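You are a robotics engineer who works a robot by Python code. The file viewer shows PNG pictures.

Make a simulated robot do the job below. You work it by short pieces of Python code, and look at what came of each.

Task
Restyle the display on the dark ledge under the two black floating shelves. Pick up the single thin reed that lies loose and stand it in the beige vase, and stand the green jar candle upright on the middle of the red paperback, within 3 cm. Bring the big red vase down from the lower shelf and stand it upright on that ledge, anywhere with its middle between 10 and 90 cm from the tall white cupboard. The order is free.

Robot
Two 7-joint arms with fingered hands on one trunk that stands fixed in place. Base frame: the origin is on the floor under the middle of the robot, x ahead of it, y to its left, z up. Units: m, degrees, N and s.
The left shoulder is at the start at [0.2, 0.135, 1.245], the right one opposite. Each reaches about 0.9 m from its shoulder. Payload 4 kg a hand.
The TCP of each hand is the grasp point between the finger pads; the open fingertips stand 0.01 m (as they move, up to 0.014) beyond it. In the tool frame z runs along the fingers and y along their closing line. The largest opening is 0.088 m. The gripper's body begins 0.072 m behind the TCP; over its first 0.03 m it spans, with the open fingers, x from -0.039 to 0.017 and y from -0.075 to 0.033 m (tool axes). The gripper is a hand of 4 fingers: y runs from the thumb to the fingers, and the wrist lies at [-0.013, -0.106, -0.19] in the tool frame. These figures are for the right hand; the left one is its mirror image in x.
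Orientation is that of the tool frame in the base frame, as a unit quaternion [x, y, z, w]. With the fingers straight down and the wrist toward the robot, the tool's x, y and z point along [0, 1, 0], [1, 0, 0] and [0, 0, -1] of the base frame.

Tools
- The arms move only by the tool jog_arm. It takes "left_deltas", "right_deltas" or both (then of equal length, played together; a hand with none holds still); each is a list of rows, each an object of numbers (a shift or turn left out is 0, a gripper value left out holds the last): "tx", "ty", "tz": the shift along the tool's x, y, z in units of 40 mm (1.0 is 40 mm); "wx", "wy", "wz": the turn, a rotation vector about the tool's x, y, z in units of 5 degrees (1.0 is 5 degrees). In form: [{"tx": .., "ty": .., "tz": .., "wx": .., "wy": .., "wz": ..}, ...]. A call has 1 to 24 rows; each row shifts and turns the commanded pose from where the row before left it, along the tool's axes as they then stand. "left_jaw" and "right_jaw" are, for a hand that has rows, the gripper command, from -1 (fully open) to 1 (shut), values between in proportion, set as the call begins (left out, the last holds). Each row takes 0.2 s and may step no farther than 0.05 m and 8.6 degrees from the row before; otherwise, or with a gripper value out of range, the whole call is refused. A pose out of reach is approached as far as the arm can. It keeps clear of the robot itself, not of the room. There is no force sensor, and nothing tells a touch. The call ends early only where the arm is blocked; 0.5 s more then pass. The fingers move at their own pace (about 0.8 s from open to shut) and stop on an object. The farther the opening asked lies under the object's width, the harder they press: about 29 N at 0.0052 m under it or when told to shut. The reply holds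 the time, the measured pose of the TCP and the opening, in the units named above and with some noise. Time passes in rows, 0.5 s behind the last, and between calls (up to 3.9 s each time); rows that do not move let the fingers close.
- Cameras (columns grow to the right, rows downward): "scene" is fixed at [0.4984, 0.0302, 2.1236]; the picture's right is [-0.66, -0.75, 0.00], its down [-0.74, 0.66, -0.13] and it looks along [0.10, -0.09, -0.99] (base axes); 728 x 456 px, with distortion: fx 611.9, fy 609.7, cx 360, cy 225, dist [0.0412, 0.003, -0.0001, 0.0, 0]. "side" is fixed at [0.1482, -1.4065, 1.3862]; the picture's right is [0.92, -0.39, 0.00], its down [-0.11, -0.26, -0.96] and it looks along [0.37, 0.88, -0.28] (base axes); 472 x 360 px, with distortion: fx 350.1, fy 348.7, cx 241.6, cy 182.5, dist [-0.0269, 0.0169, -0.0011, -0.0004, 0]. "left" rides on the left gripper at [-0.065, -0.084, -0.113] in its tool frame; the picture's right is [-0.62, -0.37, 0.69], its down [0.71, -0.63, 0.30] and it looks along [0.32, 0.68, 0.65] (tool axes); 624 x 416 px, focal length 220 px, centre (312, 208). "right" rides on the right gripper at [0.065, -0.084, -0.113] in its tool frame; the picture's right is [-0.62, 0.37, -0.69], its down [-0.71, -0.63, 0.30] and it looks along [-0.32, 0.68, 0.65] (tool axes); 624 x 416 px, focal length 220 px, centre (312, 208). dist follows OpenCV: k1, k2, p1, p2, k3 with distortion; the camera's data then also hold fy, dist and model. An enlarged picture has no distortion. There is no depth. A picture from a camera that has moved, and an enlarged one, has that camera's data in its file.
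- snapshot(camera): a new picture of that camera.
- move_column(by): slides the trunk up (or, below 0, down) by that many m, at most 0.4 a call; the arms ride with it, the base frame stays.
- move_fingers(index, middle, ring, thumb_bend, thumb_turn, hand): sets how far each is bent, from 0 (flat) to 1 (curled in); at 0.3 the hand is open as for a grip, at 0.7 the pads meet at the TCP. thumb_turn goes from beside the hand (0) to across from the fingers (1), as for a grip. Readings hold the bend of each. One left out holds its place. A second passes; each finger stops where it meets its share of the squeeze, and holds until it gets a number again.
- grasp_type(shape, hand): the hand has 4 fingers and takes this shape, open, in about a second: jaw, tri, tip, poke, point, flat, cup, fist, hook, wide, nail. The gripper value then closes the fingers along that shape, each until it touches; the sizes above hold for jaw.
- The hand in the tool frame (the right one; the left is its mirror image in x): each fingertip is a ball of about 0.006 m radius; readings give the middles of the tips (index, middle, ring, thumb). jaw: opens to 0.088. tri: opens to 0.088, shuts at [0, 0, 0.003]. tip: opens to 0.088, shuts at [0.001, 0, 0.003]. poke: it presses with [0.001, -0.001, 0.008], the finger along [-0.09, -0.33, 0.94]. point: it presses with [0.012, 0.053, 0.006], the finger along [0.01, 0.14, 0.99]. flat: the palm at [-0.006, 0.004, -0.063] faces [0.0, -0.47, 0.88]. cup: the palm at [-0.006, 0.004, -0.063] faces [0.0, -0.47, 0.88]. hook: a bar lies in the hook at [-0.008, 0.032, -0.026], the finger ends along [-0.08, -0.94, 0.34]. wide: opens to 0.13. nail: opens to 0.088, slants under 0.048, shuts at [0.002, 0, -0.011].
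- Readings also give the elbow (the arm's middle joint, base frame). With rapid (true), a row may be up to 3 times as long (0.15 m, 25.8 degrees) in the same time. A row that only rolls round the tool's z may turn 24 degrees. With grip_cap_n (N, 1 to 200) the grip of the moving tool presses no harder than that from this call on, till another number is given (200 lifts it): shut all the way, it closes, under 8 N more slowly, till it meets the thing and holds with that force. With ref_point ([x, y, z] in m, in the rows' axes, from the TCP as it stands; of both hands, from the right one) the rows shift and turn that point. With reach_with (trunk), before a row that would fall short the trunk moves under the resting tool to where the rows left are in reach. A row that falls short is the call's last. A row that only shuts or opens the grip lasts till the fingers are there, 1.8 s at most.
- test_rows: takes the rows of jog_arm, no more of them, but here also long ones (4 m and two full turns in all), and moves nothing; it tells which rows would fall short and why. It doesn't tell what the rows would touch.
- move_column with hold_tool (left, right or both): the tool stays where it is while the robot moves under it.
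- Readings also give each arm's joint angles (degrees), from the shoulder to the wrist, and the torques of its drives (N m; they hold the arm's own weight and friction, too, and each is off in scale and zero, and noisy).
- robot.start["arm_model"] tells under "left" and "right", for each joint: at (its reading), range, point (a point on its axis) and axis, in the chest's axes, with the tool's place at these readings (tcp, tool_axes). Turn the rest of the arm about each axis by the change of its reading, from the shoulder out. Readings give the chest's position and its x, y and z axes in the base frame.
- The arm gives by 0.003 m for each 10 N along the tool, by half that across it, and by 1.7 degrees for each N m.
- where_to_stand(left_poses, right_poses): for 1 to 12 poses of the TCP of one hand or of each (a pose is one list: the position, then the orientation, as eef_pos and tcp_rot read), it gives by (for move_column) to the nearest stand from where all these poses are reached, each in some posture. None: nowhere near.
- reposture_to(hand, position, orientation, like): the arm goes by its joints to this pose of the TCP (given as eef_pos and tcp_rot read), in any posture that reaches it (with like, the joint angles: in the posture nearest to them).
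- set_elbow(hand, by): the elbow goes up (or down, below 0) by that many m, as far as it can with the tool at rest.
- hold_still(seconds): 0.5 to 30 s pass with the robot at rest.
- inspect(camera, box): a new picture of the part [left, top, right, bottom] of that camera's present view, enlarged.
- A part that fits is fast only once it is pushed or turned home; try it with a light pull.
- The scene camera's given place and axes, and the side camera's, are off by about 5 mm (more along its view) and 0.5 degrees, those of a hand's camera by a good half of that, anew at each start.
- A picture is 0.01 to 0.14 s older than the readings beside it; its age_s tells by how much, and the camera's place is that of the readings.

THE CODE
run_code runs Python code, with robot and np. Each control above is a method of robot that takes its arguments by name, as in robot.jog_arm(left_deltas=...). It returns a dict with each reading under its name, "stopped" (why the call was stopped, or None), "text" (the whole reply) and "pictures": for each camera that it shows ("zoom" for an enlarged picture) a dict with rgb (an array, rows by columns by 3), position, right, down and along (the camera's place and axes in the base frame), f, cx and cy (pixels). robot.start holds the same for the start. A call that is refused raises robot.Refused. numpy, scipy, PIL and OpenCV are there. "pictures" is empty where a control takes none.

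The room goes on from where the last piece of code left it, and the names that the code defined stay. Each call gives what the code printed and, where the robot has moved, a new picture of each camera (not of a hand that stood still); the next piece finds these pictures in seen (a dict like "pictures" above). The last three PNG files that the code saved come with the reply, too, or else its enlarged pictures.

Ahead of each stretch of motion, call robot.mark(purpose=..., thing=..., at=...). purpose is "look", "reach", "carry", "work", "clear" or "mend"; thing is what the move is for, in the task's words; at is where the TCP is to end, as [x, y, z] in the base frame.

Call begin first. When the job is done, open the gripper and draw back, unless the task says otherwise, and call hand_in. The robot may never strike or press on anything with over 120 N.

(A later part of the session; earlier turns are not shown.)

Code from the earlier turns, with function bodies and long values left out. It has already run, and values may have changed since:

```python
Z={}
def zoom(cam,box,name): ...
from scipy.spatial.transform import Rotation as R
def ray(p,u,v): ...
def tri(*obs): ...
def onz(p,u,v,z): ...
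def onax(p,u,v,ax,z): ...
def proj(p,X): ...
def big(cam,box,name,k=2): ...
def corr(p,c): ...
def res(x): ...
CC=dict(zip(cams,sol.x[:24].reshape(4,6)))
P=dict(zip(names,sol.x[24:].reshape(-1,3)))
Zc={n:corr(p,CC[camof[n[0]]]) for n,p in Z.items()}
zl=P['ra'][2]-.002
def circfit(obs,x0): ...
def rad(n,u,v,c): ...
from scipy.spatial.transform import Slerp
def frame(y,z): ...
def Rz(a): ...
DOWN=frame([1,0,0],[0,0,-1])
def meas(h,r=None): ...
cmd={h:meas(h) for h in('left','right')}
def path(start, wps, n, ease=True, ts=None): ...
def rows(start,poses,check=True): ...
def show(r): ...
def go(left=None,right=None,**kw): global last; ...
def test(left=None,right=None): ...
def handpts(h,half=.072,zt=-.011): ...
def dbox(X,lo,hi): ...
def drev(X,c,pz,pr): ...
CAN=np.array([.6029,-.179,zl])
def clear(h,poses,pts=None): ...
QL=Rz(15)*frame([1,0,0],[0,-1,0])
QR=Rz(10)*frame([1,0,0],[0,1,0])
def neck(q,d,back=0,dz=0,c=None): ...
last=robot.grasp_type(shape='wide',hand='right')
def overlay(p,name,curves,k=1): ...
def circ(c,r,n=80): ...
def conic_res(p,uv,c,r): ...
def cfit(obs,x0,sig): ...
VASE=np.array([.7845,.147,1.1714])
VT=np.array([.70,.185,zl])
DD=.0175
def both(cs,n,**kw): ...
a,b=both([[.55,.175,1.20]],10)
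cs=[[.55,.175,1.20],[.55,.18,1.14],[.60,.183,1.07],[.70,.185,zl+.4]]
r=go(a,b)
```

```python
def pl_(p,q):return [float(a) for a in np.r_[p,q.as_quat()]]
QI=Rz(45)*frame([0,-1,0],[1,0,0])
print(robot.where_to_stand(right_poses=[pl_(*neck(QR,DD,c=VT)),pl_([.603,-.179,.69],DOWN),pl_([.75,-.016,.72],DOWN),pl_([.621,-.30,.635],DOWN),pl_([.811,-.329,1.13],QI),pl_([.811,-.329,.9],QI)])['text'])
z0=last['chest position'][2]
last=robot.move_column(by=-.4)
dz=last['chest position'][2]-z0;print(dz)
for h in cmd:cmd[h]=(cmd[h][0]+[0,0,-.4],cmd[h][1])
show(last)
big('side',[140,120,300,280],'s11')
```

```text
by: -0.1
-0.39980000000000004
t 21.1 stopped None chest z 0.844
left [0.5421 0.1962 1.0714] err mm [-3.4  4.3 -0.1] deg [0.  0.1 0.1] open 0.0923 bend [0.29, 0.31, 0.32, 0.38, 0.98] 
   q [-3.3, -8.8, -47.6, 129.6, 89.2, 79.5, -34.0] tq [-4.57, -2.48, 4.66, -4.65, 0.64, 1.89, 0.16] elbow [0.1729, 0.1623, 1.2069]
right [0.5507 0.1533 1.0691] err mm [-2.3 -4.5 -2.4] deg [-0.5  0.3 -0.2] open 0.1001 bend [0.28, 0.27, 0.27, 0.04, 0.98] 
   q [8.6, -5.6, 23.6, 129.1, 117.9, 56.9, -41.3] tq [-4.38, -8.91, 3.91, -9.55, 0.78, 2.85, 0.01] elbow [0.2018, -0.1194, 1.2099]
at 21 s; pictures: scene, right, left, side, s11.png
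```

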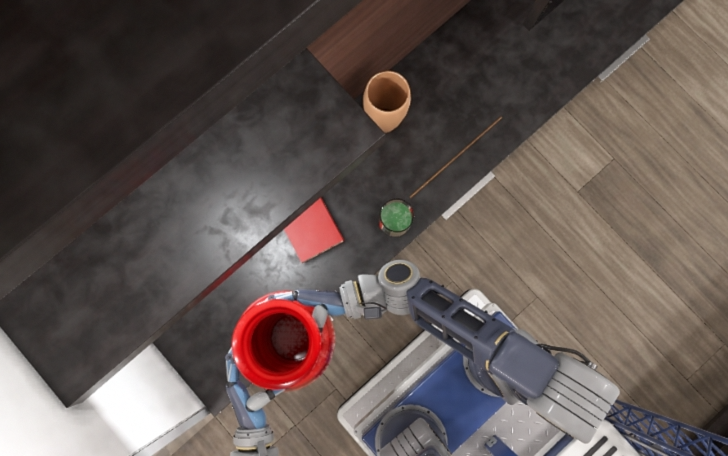

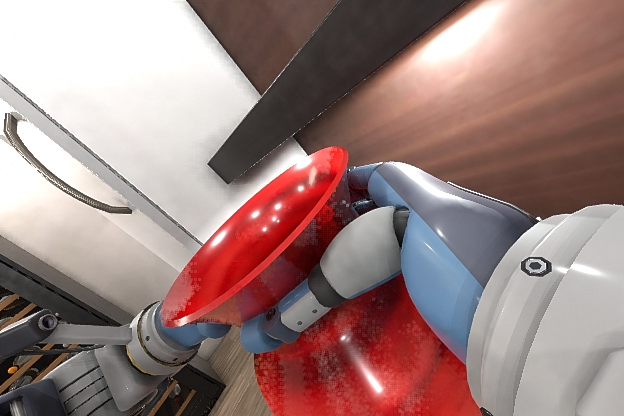

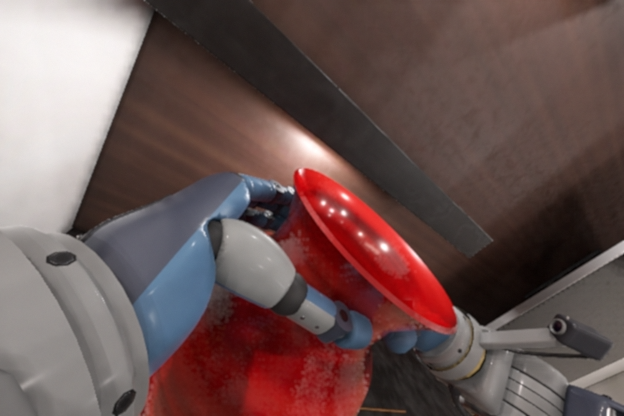

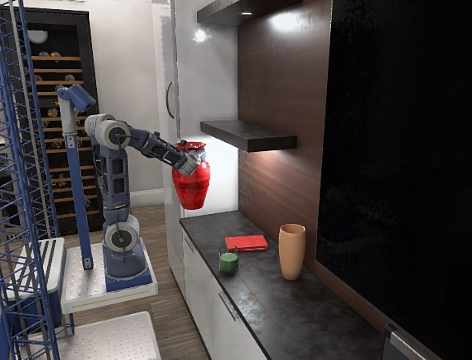

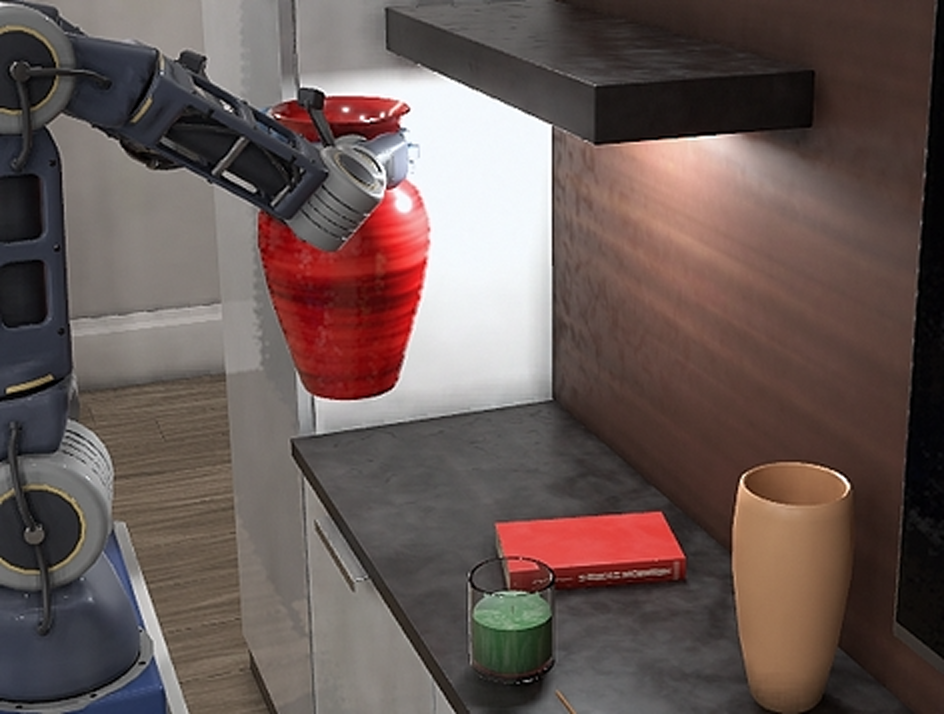

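```python
VT=np.array([.705,.182,zl])
a,b=both([[.575,.178,.735],[.66,.181,.685],VT+[0,0,.032]],12)
VASE_old=VASE.copy();VASE=np.array([5,5,5.])
clear('left',a);clear('right',b)
r=go(a,b)
big('side',[190,160,290,260],'s12')
```

```text
left {'cupb': (0.048, 9), 'shelf': (0.077, 0)}
right {'shelf': (0.067, 0)}
t 23.9 stopped None chest z 0.8439
left [0.6976 0.2042 0.9281] err mm [-2.9  5.3 -1.2] deg [ 0.2  0.1 -0. ] open 0.092 bend [0.29, 0.31, 0.33, 0.38, 0.98] 
   q [0.7, 32.0, -40.7, 117.6, 114.4, 96.2, -49.0] tq [-4.73, -14.96, 0.77, -4.84, 0.62, 1.56, 0.22] elbow [0.412, 0.1625, 1.1347]
right [0.7073 0.1609 0.9259] err mm [-0.7 -3.9 -3.4] deg [-0.4  0.4 -0.4] open 0.0996 bend [0.28, 0.28, 0.27, 0.05, 0.98] 
   q [5.0, 31.2, 21.4, 111.1, 118.9, 57.7, -63.0] tq [-5.05, -19.83, 6.85, -6.96, -0.27, 2.82, 0.01] elbow [0.4159, -0.1403, 1.1356]
at 24 s; pictures: scene, right, left, side, s12.png
```

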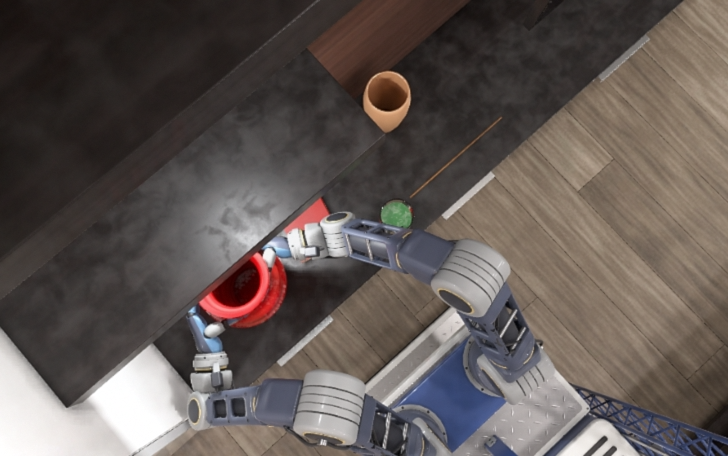

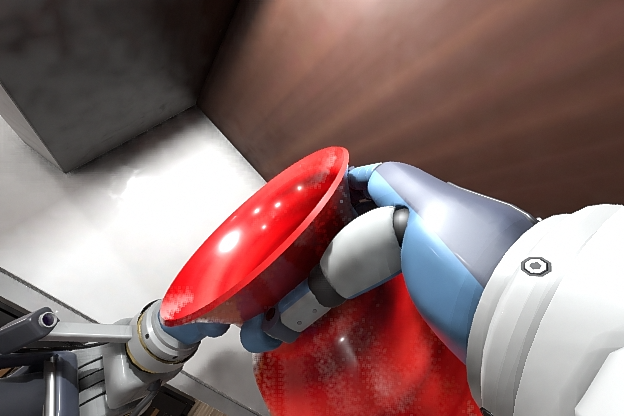

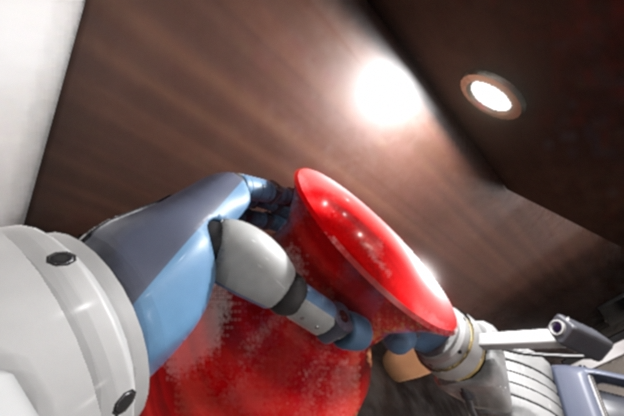

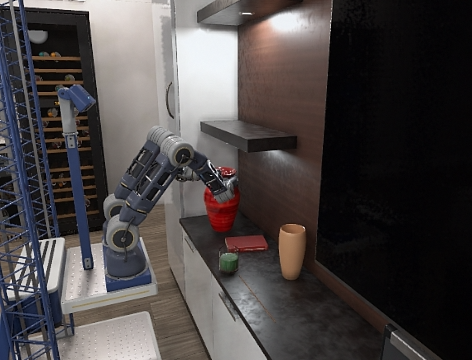

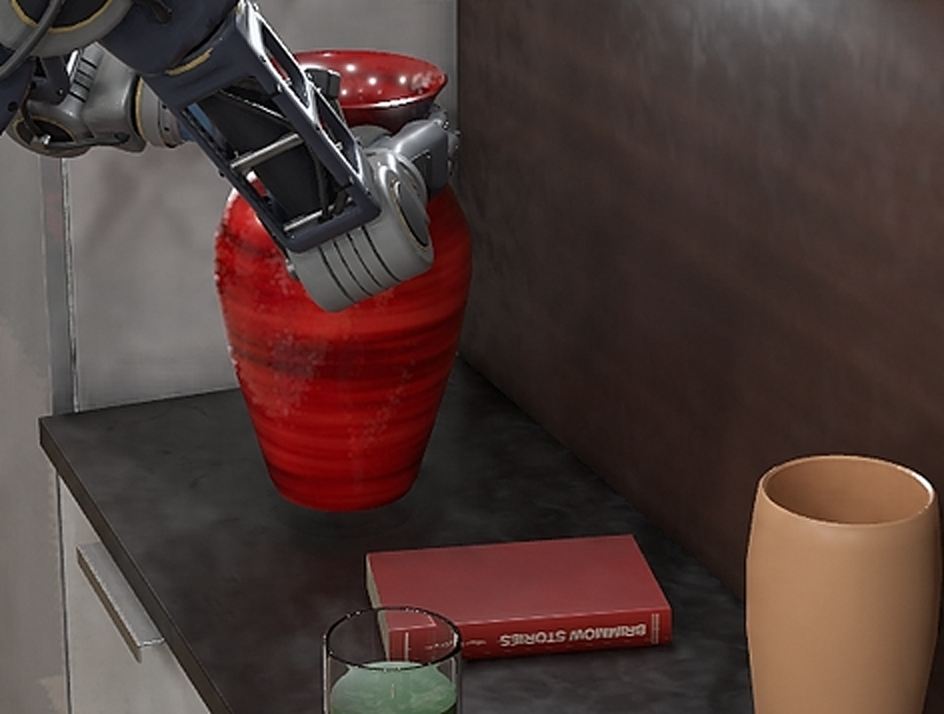

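```python
q=corr(Z['s12'],CC['side']);X=onax(q,345,512,1,.175-.047);print(X,X[2]-zl)
gap=float(np.clip(X[2]-zl,.018,.028))
a,b=both([VT+[0,0,.032-gap-.004]],7)
r=go(a,b)
big('side',[190,160,290,260],'s13')
q=corr(Z['s13'],CC['side'])
```

```text
[0.6811 0.128  0.6539] 0.02813346568463504
t 25.8 stopped None chest z 0.8442
left [0.6969 0.2035 0.8982] err mm [-3.6  4.6  0.9] deg [-0.1 -0.2  0.2] open 0.0929 bend [0.3, 0.3, 0.32, 0.2, 0.96] 
   q [2.2, 35.9, -38.8, 118.5, 116.1, 98.5, -53.0] tq [-5.81, -11.4, 1.67, -2.56, -0.86, 0.22, -0.05] elbow [0.4345, 0.1654, 1.1202]
right [0.7067 0.1605 0.8976] err mm [-1.3 -4.3  0.3] deg [-0.1 -0.4 -0.1] open 0.0994 bend [0.28, 0.28, 0.28, 0.05, 0.96] 
   q [4.4, 34.9, 20.8, 111.5, 120.1, 60.1, -67.6] tq [-4.25, -13.64, 4.23, -3.18, -0.84, 0.23, -0.09] elbow [0.4374, -0.1399, 1.1225]
at 26 s; pictures: scene, right, left, side, s13.png
```

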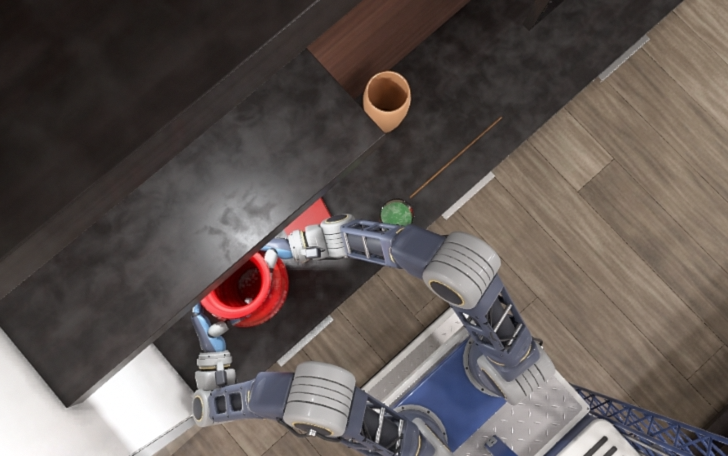

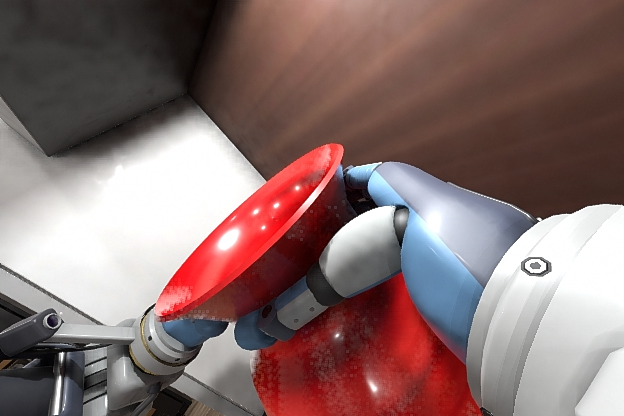

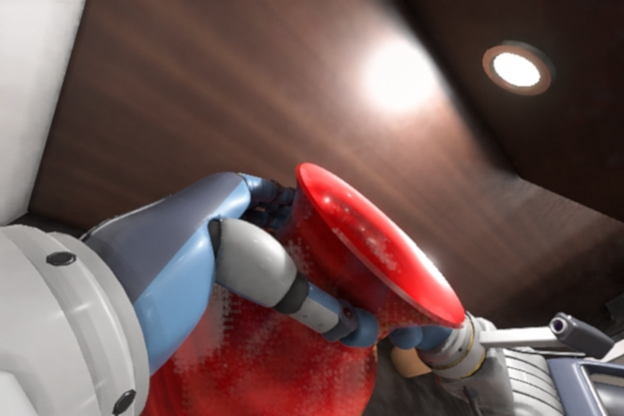

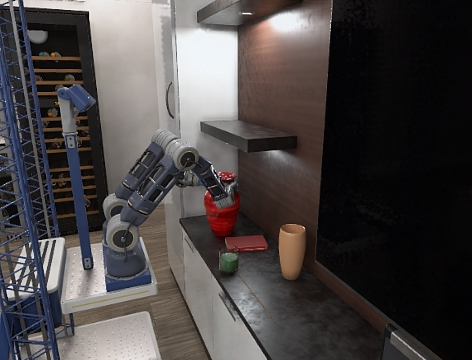

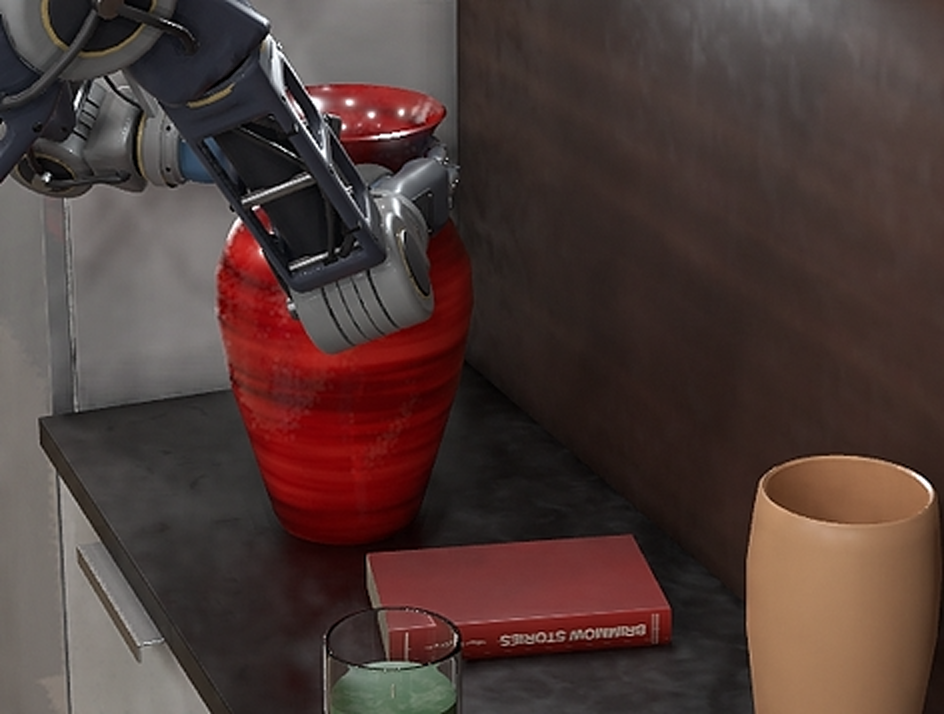

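```python
VASE=np.array([.704,.177,zl])
robot.mark(purpose='clear',thing='big red vase',at=[.60,.29,.91])
QL2=Rz(24)*frame([1,0,0],[0,-1,0]);QL3=Rz(38)*frame([1,0,0],[0,-1,0])
a=path(cmd['left'],[neck(QL,.026,c=VT),neck(QL2,.08,.008,.003,c=VT),neck(QL3,.12,.06,.012,c=VT)],9,ts=[0,.18,.6,1])
b=path(cmd['right'],[neck(QR,.026,c=VT),neck(QR,.08,0,.003,c=VT),neck(QR,.16,.02,.005,c=VT)],9,ts=[0,.18,.6,1])
QC=Rz(5)*DOWN
hov=(CAN+[0,0,.16]-QC.apply([-.005,0,0]),QC)
b2=path(b[-1],[(np.array([.635,-.11,.86]),Slerp([0,1],R.concatenate([QR,QC]))(.6)),hov],14)
clear('left',a[1:]);clear('right',b[1:]);clear('right',b2);print(a[-1][0],b[-1][0])
rows(b[-1],b2);test(a+[a[-1]]*14,b+b2)
```

```text
left {'vase': (0.013, 0), 'cupb': (0.023, 2)}
right {'vase': (0.008, 0)}
right {}
[0.58383998 0.2396216  0.90926653] [0.71308755 0.0209578  0.90226653]
every row is in reach
left fingertips at the last pose, as now bent (base frame): [[0.623, 0.27, 0.914], [0.624, 0.268, 0.9], [0.621, 0.269, 0.886], [0.539, 0.206, 0.912]]
right fingertips at the last pose, as now bent (base frame): [[0.653, -0.163, 0.787], [0.653, -0.178, 0.784], [0.656, -0.192, 0.787], [0.541, -0.177, 0.789]]
at 26 s; pictures: scene, side
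```

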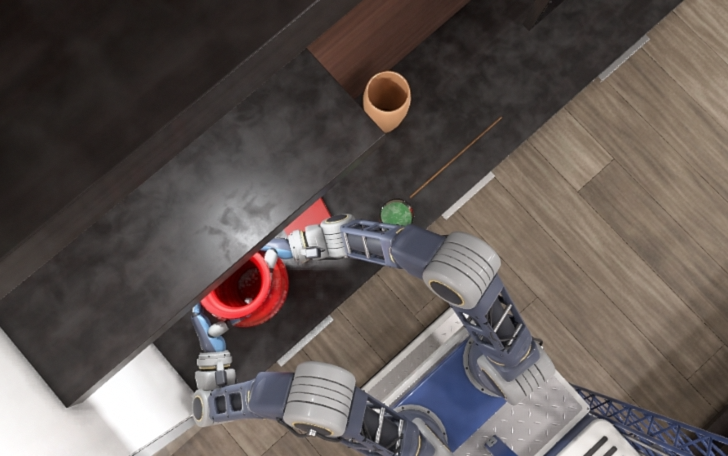

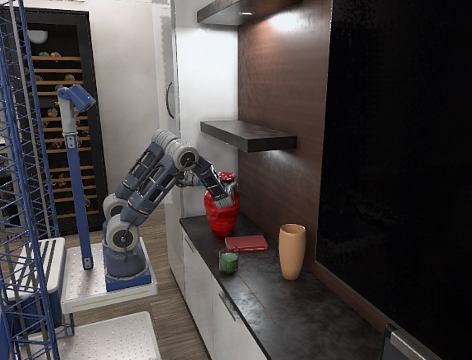

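```python
a=path(cmd['left'],[neck(QL,.026,c=VT),neck(QL2,.08,.008,.003,c=VT),neck(QL3,.135,.07,.012,c=VT)],10,ts=[0,.17,.56,1])
b=path(cmd['right'],[neck(QR,.026,c=VT),neck(QR,.08,0,.003,c=VT),neck(QR,.16,.02,.005,c=VT)],10,ts=[0,.17,.56,1])
clear('left',a[1:]);rows(cmd['left'],a)
robot.mark(purpose='clear',thing='big red vase',at=[float(x) for x in a[-1][0]])
r=go(a,b,left_jaw=-1,right_jaw=-1)
if not r['stopped']:
    robot.mark(purpose='reach',thing='green jar candle',at=[.603,-.174,.69])
    r=go(None,b2)
big('right',[150,150,410,400],'r4',2);big('side',[190,160,310,280],'s14')
```

```text
left {'vase': (0.013, 0), 'cupb': (0.024, 2)}
t 28.8 stopped None chest z 0.8444
left [0.5725 0.246  0.9076] err mm [ 5.8  0.7 -1.7] deg [ 0.3 -0.2 -1.1] open 0.1296 bend [0.13, 0.15, 0.12, 0.0, 1.0] 
   q [3.7, 21.1, -50.6, 146.6, 116.0, 97.0, -66.0] tq [-0.76, -7.8, -1.51, -2.64, 0.24, 0.85, 0.06] elbow [0.3473, 0.1722, 1.1711]
right [0.7093 0.0201 0.9019] err mm [-3.8 -0.9 -0.4] deg [-0.2  0.1 -0. ] open 0.13 bend [0.13, 0.15, 0.12, 0.0, 1.0] 
   q [18.0, 33.2, 14.7, 112.1, 103.4, 71.4, -58.3] tq [-0.43, -15.56, 1.47, -4.93, 0.36, 0.64, -0.05] elbow [0.4182, -0.1933, 1.1289]
t 32.0 stopped None chest z 0.8445
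left [0.5725 0.246  0.9077] err mm [ 5.8  0.7 -1.6] deg [ 0.3 -0.2 -1.1] open 0.1296 bend [0.13, 0.15, 0.12, 0.0, 1.0] 
   q [3.7, 21.1, -50.5, 146.5, 116.0, 97.0, -66.0] tq [-0.81, -7.96, -1.22, -2.56, 0.27, 0.87, 0.07] elbow [0.3481, 0.176, 1.1749]
right [ 0.6003 -0.1719  0.7867] err mm [-2.2  2.1  0.9] deg [ 0.2  0.  -0.2] open 0.13 bend [0.13, 0.15, 0.12, 0.0, 1.0] 
   q [15.9, 5.1, 4.7, 135.7, 71.3, 9.8, -84.1] tq [-0.23, -8.38, 0.29, -5.21, 0.03, -0.05, 0.02] elbow [0.269, -0.1508, 1.2034]
at 32 s; pictures: scene, right, left, side, r4.png, s14.png
```

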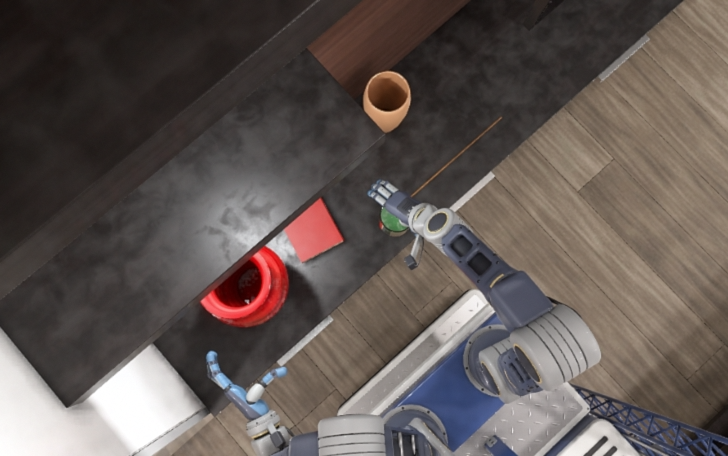

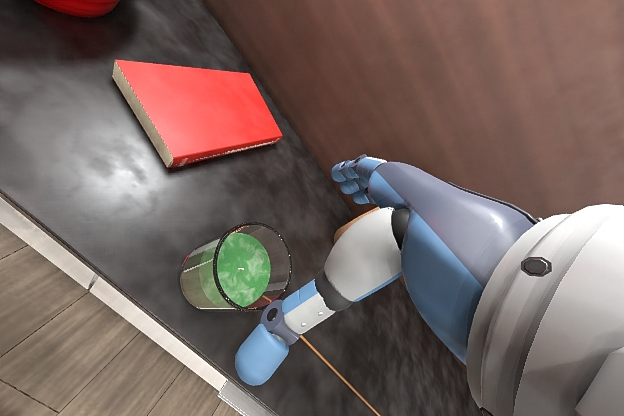

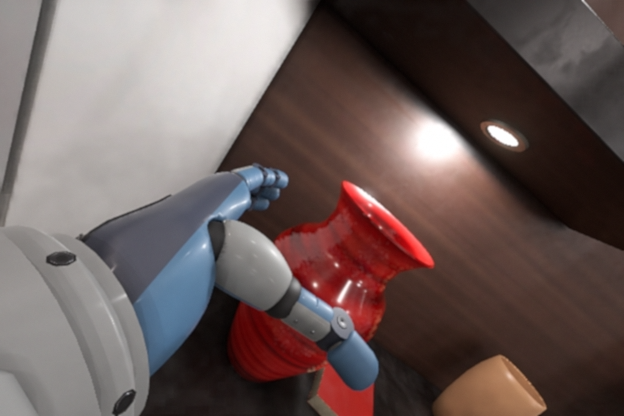

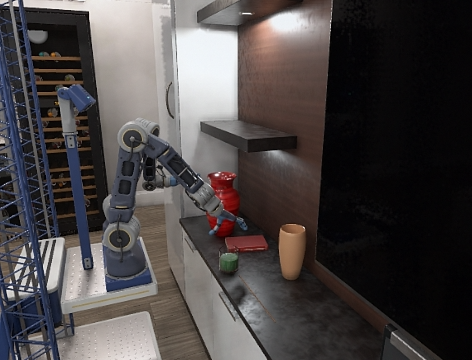

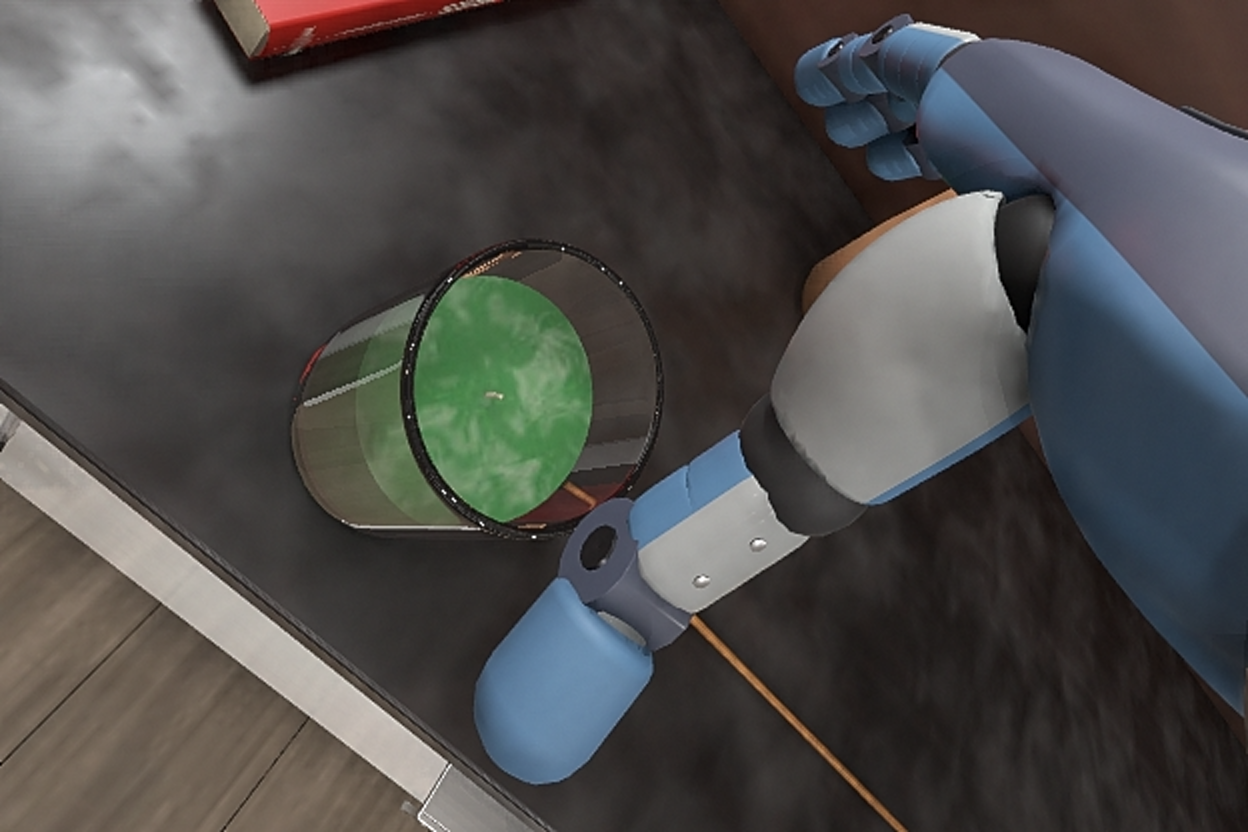

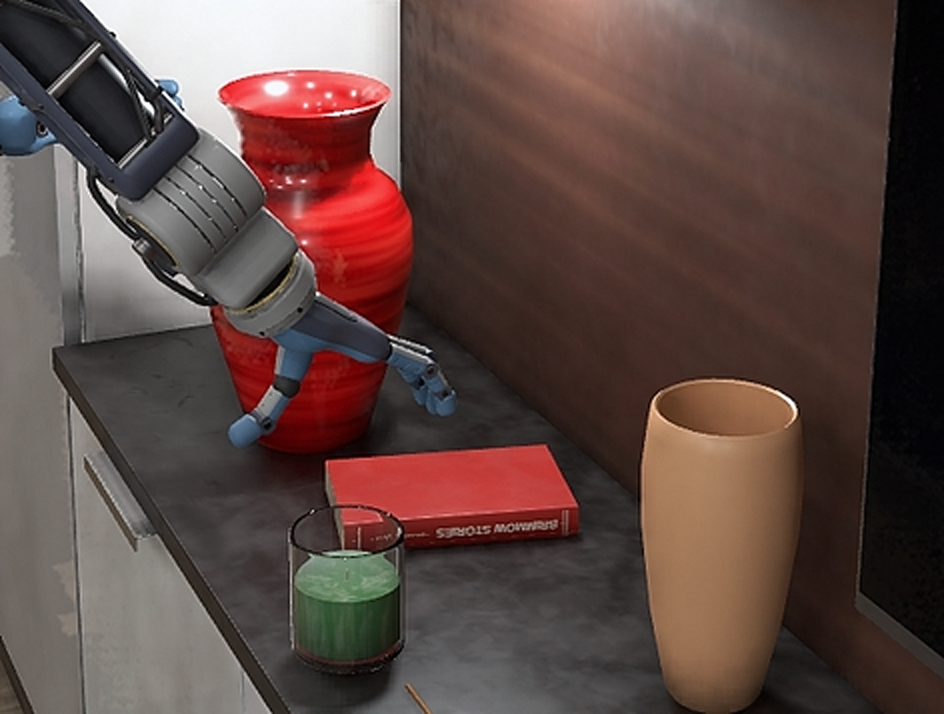

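```python
big('right',[95,40,305,180],'r5',2)
Zc['r4']=Z['r4']
print(cfit([('r4',u,v) for u,v in [(533,239),(600,258),(645,312),(664,390),(655,445),(535,542),(470,519),(420,463),(401,390),(412,322),(460,262)]],[.6029,-.179,.7158,.0402],np.array([.01,.01,.01,.0003])))
print(onz(Z['r4'],500,397,.686),onz(Z['r4'],691,619,.6278),onz(Z['r4'],903,830,.6278))
```

```text
(array([ 0.6043, -0.1779,  0.7176,  0.0402]), np.float64(1.1))
[ 0.6046 -0.1798  0.686 ] [ 0.6226 -0.3261  0.6278] [ 0.6239 -0.4972  0.6278]
at 32 s; pictures: r5.png
```

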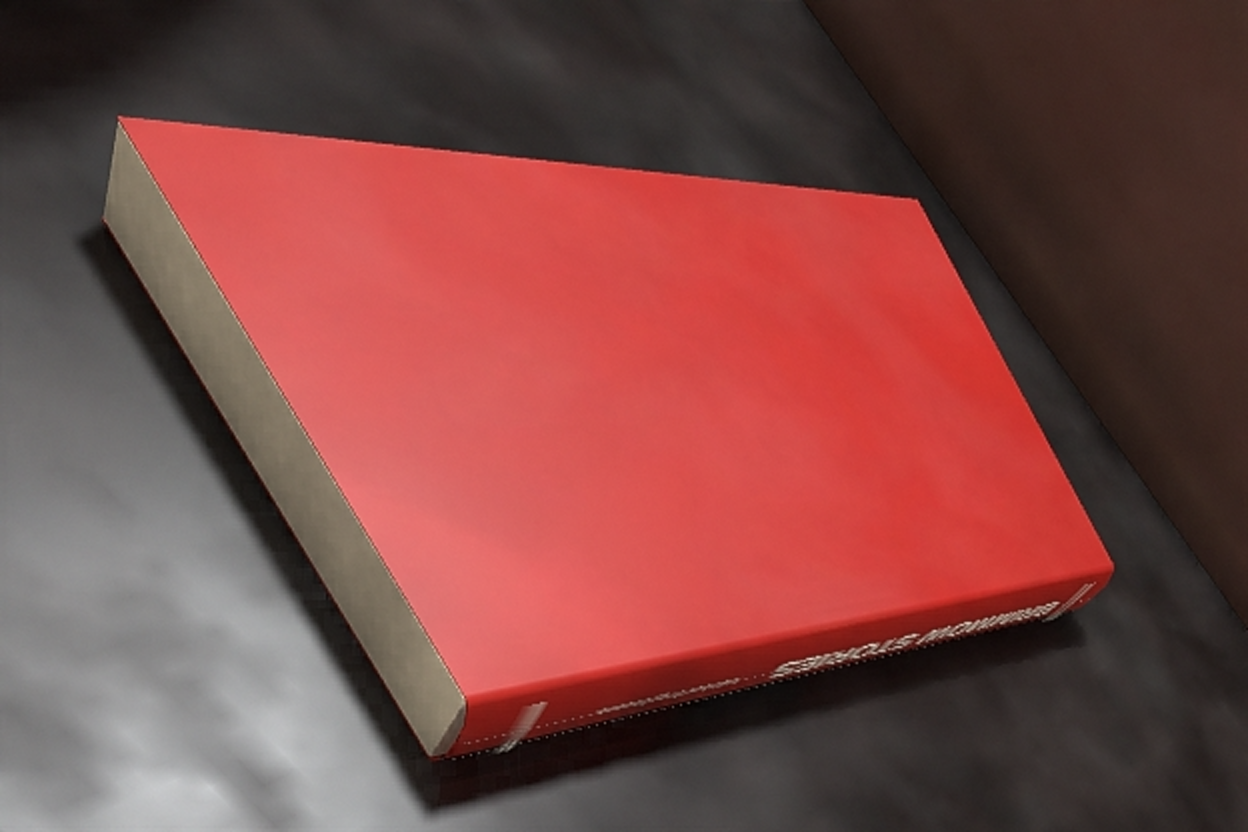

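```python
for k,uv in zip('ABCD',[(466,699),(119,117),(918,199),(1113,563)]):print(k,onz(Z['r5'],*uv,.653),P[k].round(4))
print(onax(Z['r5'],104,221,0,onz(Z['r5'],119,117,.653)[0]))
CAN=np.array([.6035,-.1785,zl])
off=meas('right')[0]-cmd['right'][0];print(off)
g=(CAN+[0,0,.07]-QC.apply([-.005,0,0])-np.r_[off[:2],0]*.7,QC)
r=go(None,path(cmd['right'],[g],6))
r=go(None,[cmd['right']],right_jaw=1,grip_cap_n=15)
print(r['right_fingertips'])
big('side',[195,215,275,285],'s15')
```

```text
A [ 0.6502 -0.0469  0.653 ] [ 0.6476 -0.0502  0.6527]
B [0.6768 0.0648 0.653 ] [0.673  0.0591 0.6533]
C [0.8596 0.0227 0.653 ] [0.8539 0.0187 0.6525]
D [ 0.8327 -0.0883  0.653 ] [ 0.8278 -0.0925  0.653 ]
[0.6768 0.0648 0.6265]
[-0.00216422  0.00211903  0.00093347]
t 33.6 stopped None chest z 0.8443
left [0.5725 0.2459 0.9077] err mm [ 5.8  0.6 -1.6] deg [ 0.3 -0.2 -1.1] open 0.1296 bend [0.13, 0.15, 0.12, 0.0, 1.0] 
   q [3.6, 20.9, -50.6, 146.5, 116.0, 96.8, -65.9] tq [-0.94, -7.86, -1.3, -2.69, 0.27, 0.87, 0.06] elbow [0.3464, 0.1733, 1.1734]
right [ 0.6029 -0.1741  0.6963] err mm [-1.7  0.9  0.5] deg [0.1 0.1 0.3] open 0.13 bend [0.13, 0.15, 0.12, 0.0, 1.0] 
   q [0.3, 20.0, -12.8, 139.6, 136.3, 20.8, -149.8] tq [-0.57, -11.63, -0.65, -3.91, 0.16, 0.5, -0.04] elbow [0.3617, -0.1459, 1.1704]
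t 35.7 stopped None chest z 0.8443
left [0.5724 0.246  0.9077] err mm [ 5.7  0.7 -1.6] deg [ 0.3 -0.2 -1.1] open 0.1296 bend [0.13, 0.15, 0.12, 0.0, 1.0] 
   q [3.6, 20.9, -50.6, 146.5, 116.0, 96.8, -65.9] tq [-0.81, -7.71, -1.48, -2.57, 0.26, 0.82, 0.06] elbow [0.3505, 0.1726, 1.174]
right [ 0.602  -0.1744  0.6968] err mm [-2.6  0.6  1. ] deg [0.2 0.2 0.1] open 0.084 bend [0.29, 0.36, 0.39, 0.1, 0.97] 
   q [0.4, 19.8, -12.7, 139.6, 136.1, 20.6, -149.6] tq [0.34, -11.07, -0.13, -3.6, 0.0, 0.31, 0.03] elbow [0.3567, -0.1446, 1.1706]
[[0.0045, 0.0495, 0.002], [-0.0093, 0.0427, 0.0029], [-0.0226, 0.0413, -0.0006], [0.0005, -0.0557, -0.0007]]
at 36 s; pictures: scene, right, side, s15.png
```

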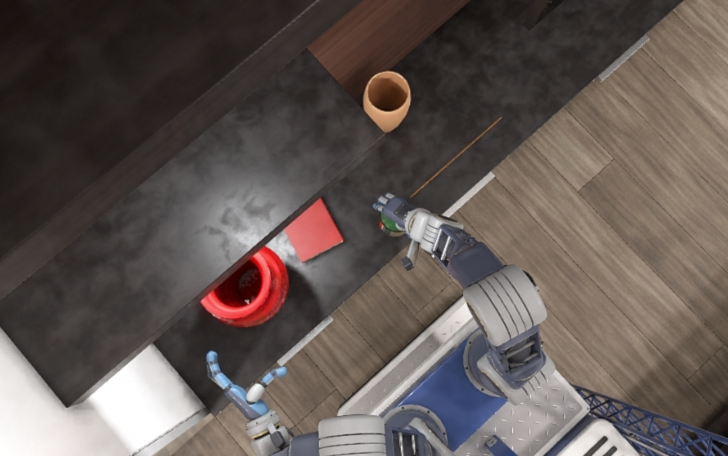

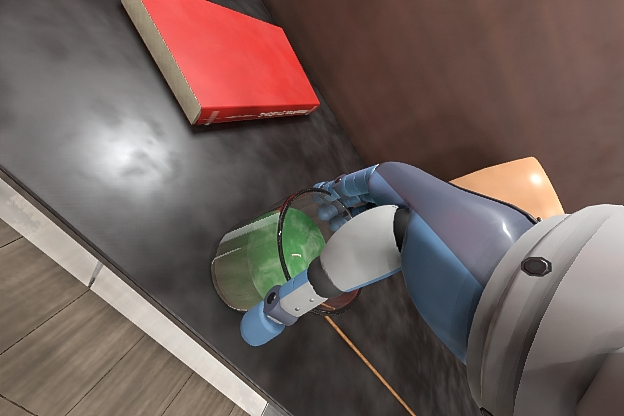

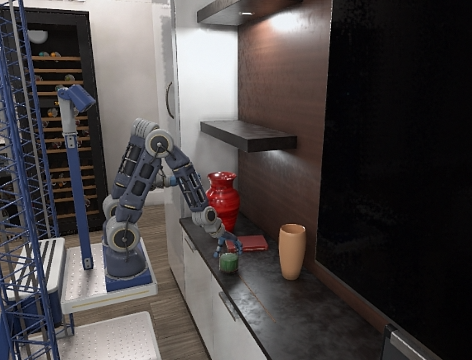

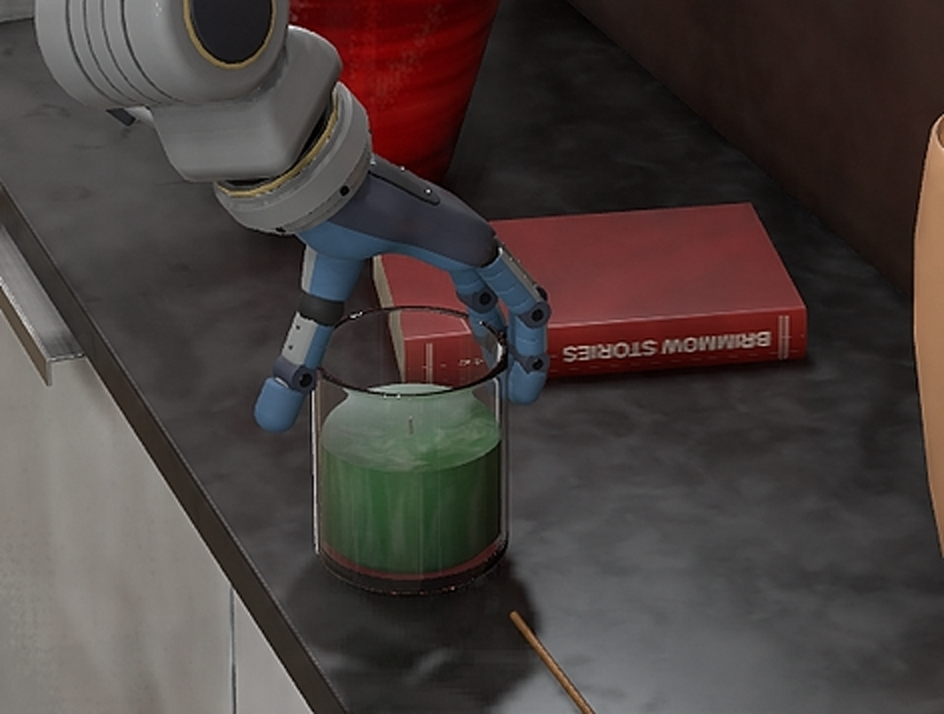

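```python
BOOK=np.array([.7525,-.0145,.653])
robot.mark(purpose='carry',thing='green jar candle',at=[.752,-.01,.724])
r=go(None,path(cmd['right'],[(cmd['right'][0]+[0,0,.012],QC)],3))
print(r['right_fingertips'])
big('side',[195,215,275,285],'s16')
```

```text
t 36.8 stopped None chest z 0.8442
left [0.5721 0.246  0.9076] err mm [ 5.4  0.7 -1.7] deg [ 0.3 -0.2 -1.1] open 0.1296 bend [0.13, 0.15, 0.12, 0.0, 1.0] 
   q [3.6, 20.9, -50.6, 146.6, 115.9, 96.9, -65.9] tq [-0.62, -7.61, -1.37, -2.5, 0.27, 0.81, 0.04] elbow [0.3461, 0.1729, 1.1723]
right [ 0.6028 -0.1741  0.7073] err mm [-1.8  0.9 -0.5] deg [0.2 0.  0.3] open 0.0762 bend [0.34, 0.37, 0.39, 0.36, 0.98] 
   q [1.7, 17.8, -11.3, 139.4, 133.0, 18.6, -146.7] tq [-0.29, -12.69, -0.22, -5.06, 0.15, 0.86, 0.03] elbow [0.3442, -0.1488, 1.177]
[[0.0049, 0.0446, 0.0032], [-0.0093, 0.0427, 0.0029], [-0.0222, 0.0406, 0.001], [0.0004, -0.0466, 0.0013]]
at 37 s; pictures: scene, right, side, s16.png
```

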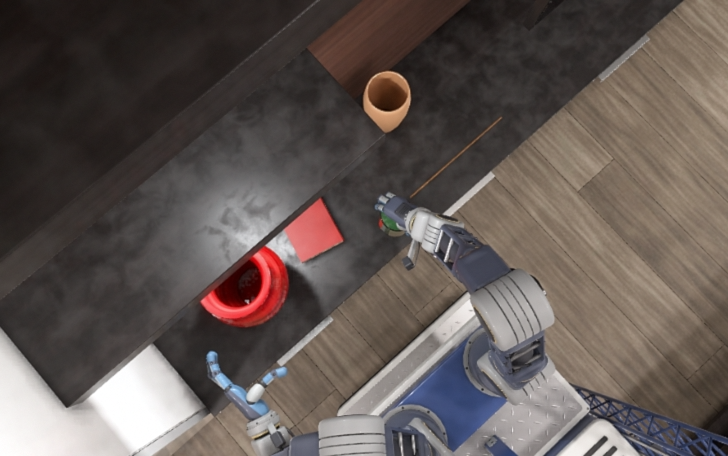

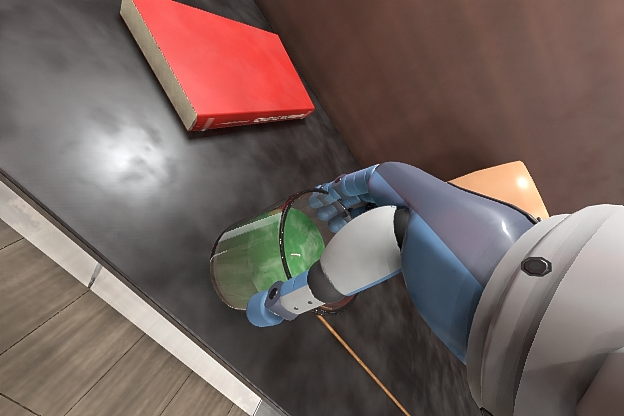

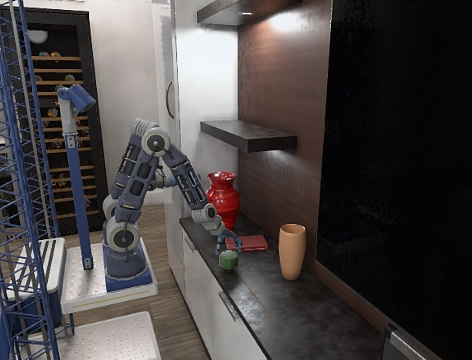

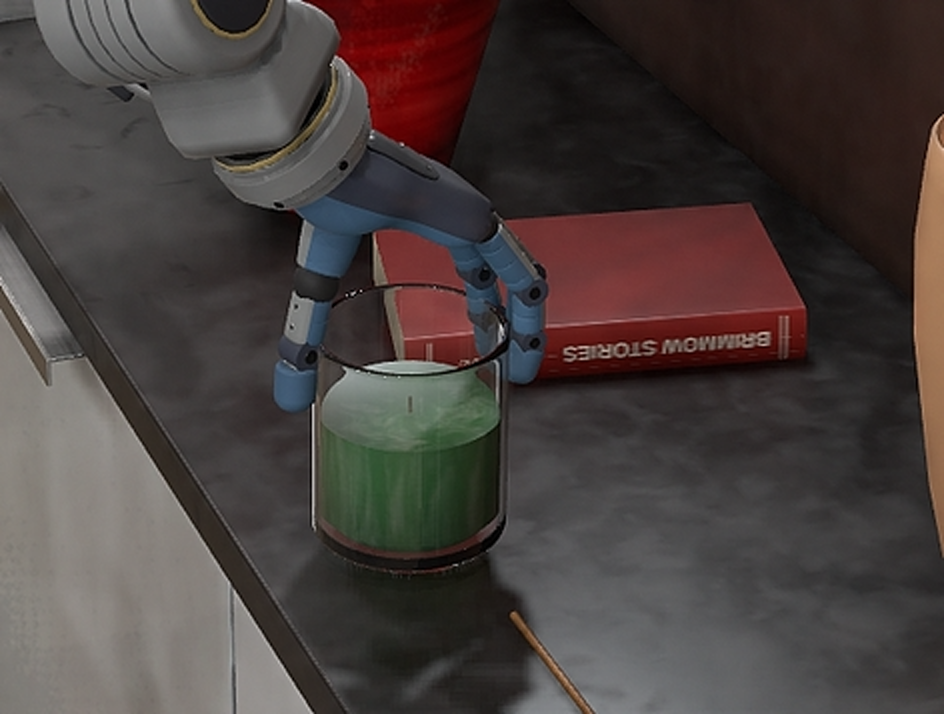

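```python
QB=Rz(22)*DOWN
def cand(c,q):return (np.array(c)+[0,0,.0705]-q.apply([-.005,-.001,0])+[.0015,-.001,0],q)
b=path(cmd['right'],[cand([.625,-.155,.68],Rz(7)*DOWN),cand([.725,-.045,.688],Rz(19)*DOWN),cand(BOOK+[0,0,.012],QB)],12)
CAN0=CAN.copy();CAN=np.array([5,5,5.])
clear('right',b+[cand(BOOK,QB)]);test(None,b+[cand(BOOK,QB)])
r=go(None,b)
big('side',[205,200,295,275],'s17');big('right',[130,100,400,380],'r6',2)
```

```text
right {'vase': (0.055, 12), 'wall': (0.063, 11)}
every row is in reach
right fingertips at the last pose, as now bent (base frame): [[0.79, 0.011, 0.72], [0.794, -0.003, 0.72], [0.796, -0.017, 0.722], [0.707, -0.028, 0.721]]
t 39.9 stopped None chest z 0.8442
left [0.5721 0.2462 0.9074] err mm [ 5.4  0.9 -1.9] deg [ 0.3 -0.2 -1.1] open 0.1296 bend [0.13, 0.15, 0.12, 0.0, 1.0] 
   q [3.7, 20.9, -50.6, 146.6, 115.9, 96.9, -66.0] tq [-0.88, -7.79, -1.67, -2.5, 0.24, 0.83, 0.05] elbow [0.3461, 0.1729, 1.1723]
right [ 0.7519 -0.0099  0.734 ] err mm [-1.2  0.6 -1.5] deg [0.  0.  0.2] open 0.0782 bend [0.34, 0.36, 0.39, 0.35, 0.98] 
   q [-12.9, 31.2, -4.9, 106.0, 58.1, 11.8, -66.7] tq [0.05, -18.96, -0.06, -6.92, 0.15, -0.41, 0.0] elbow [0.4115, -0.0891, 1.1335]
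at 40 s; pictures: scene, right, side, s17.png, r6.png
```

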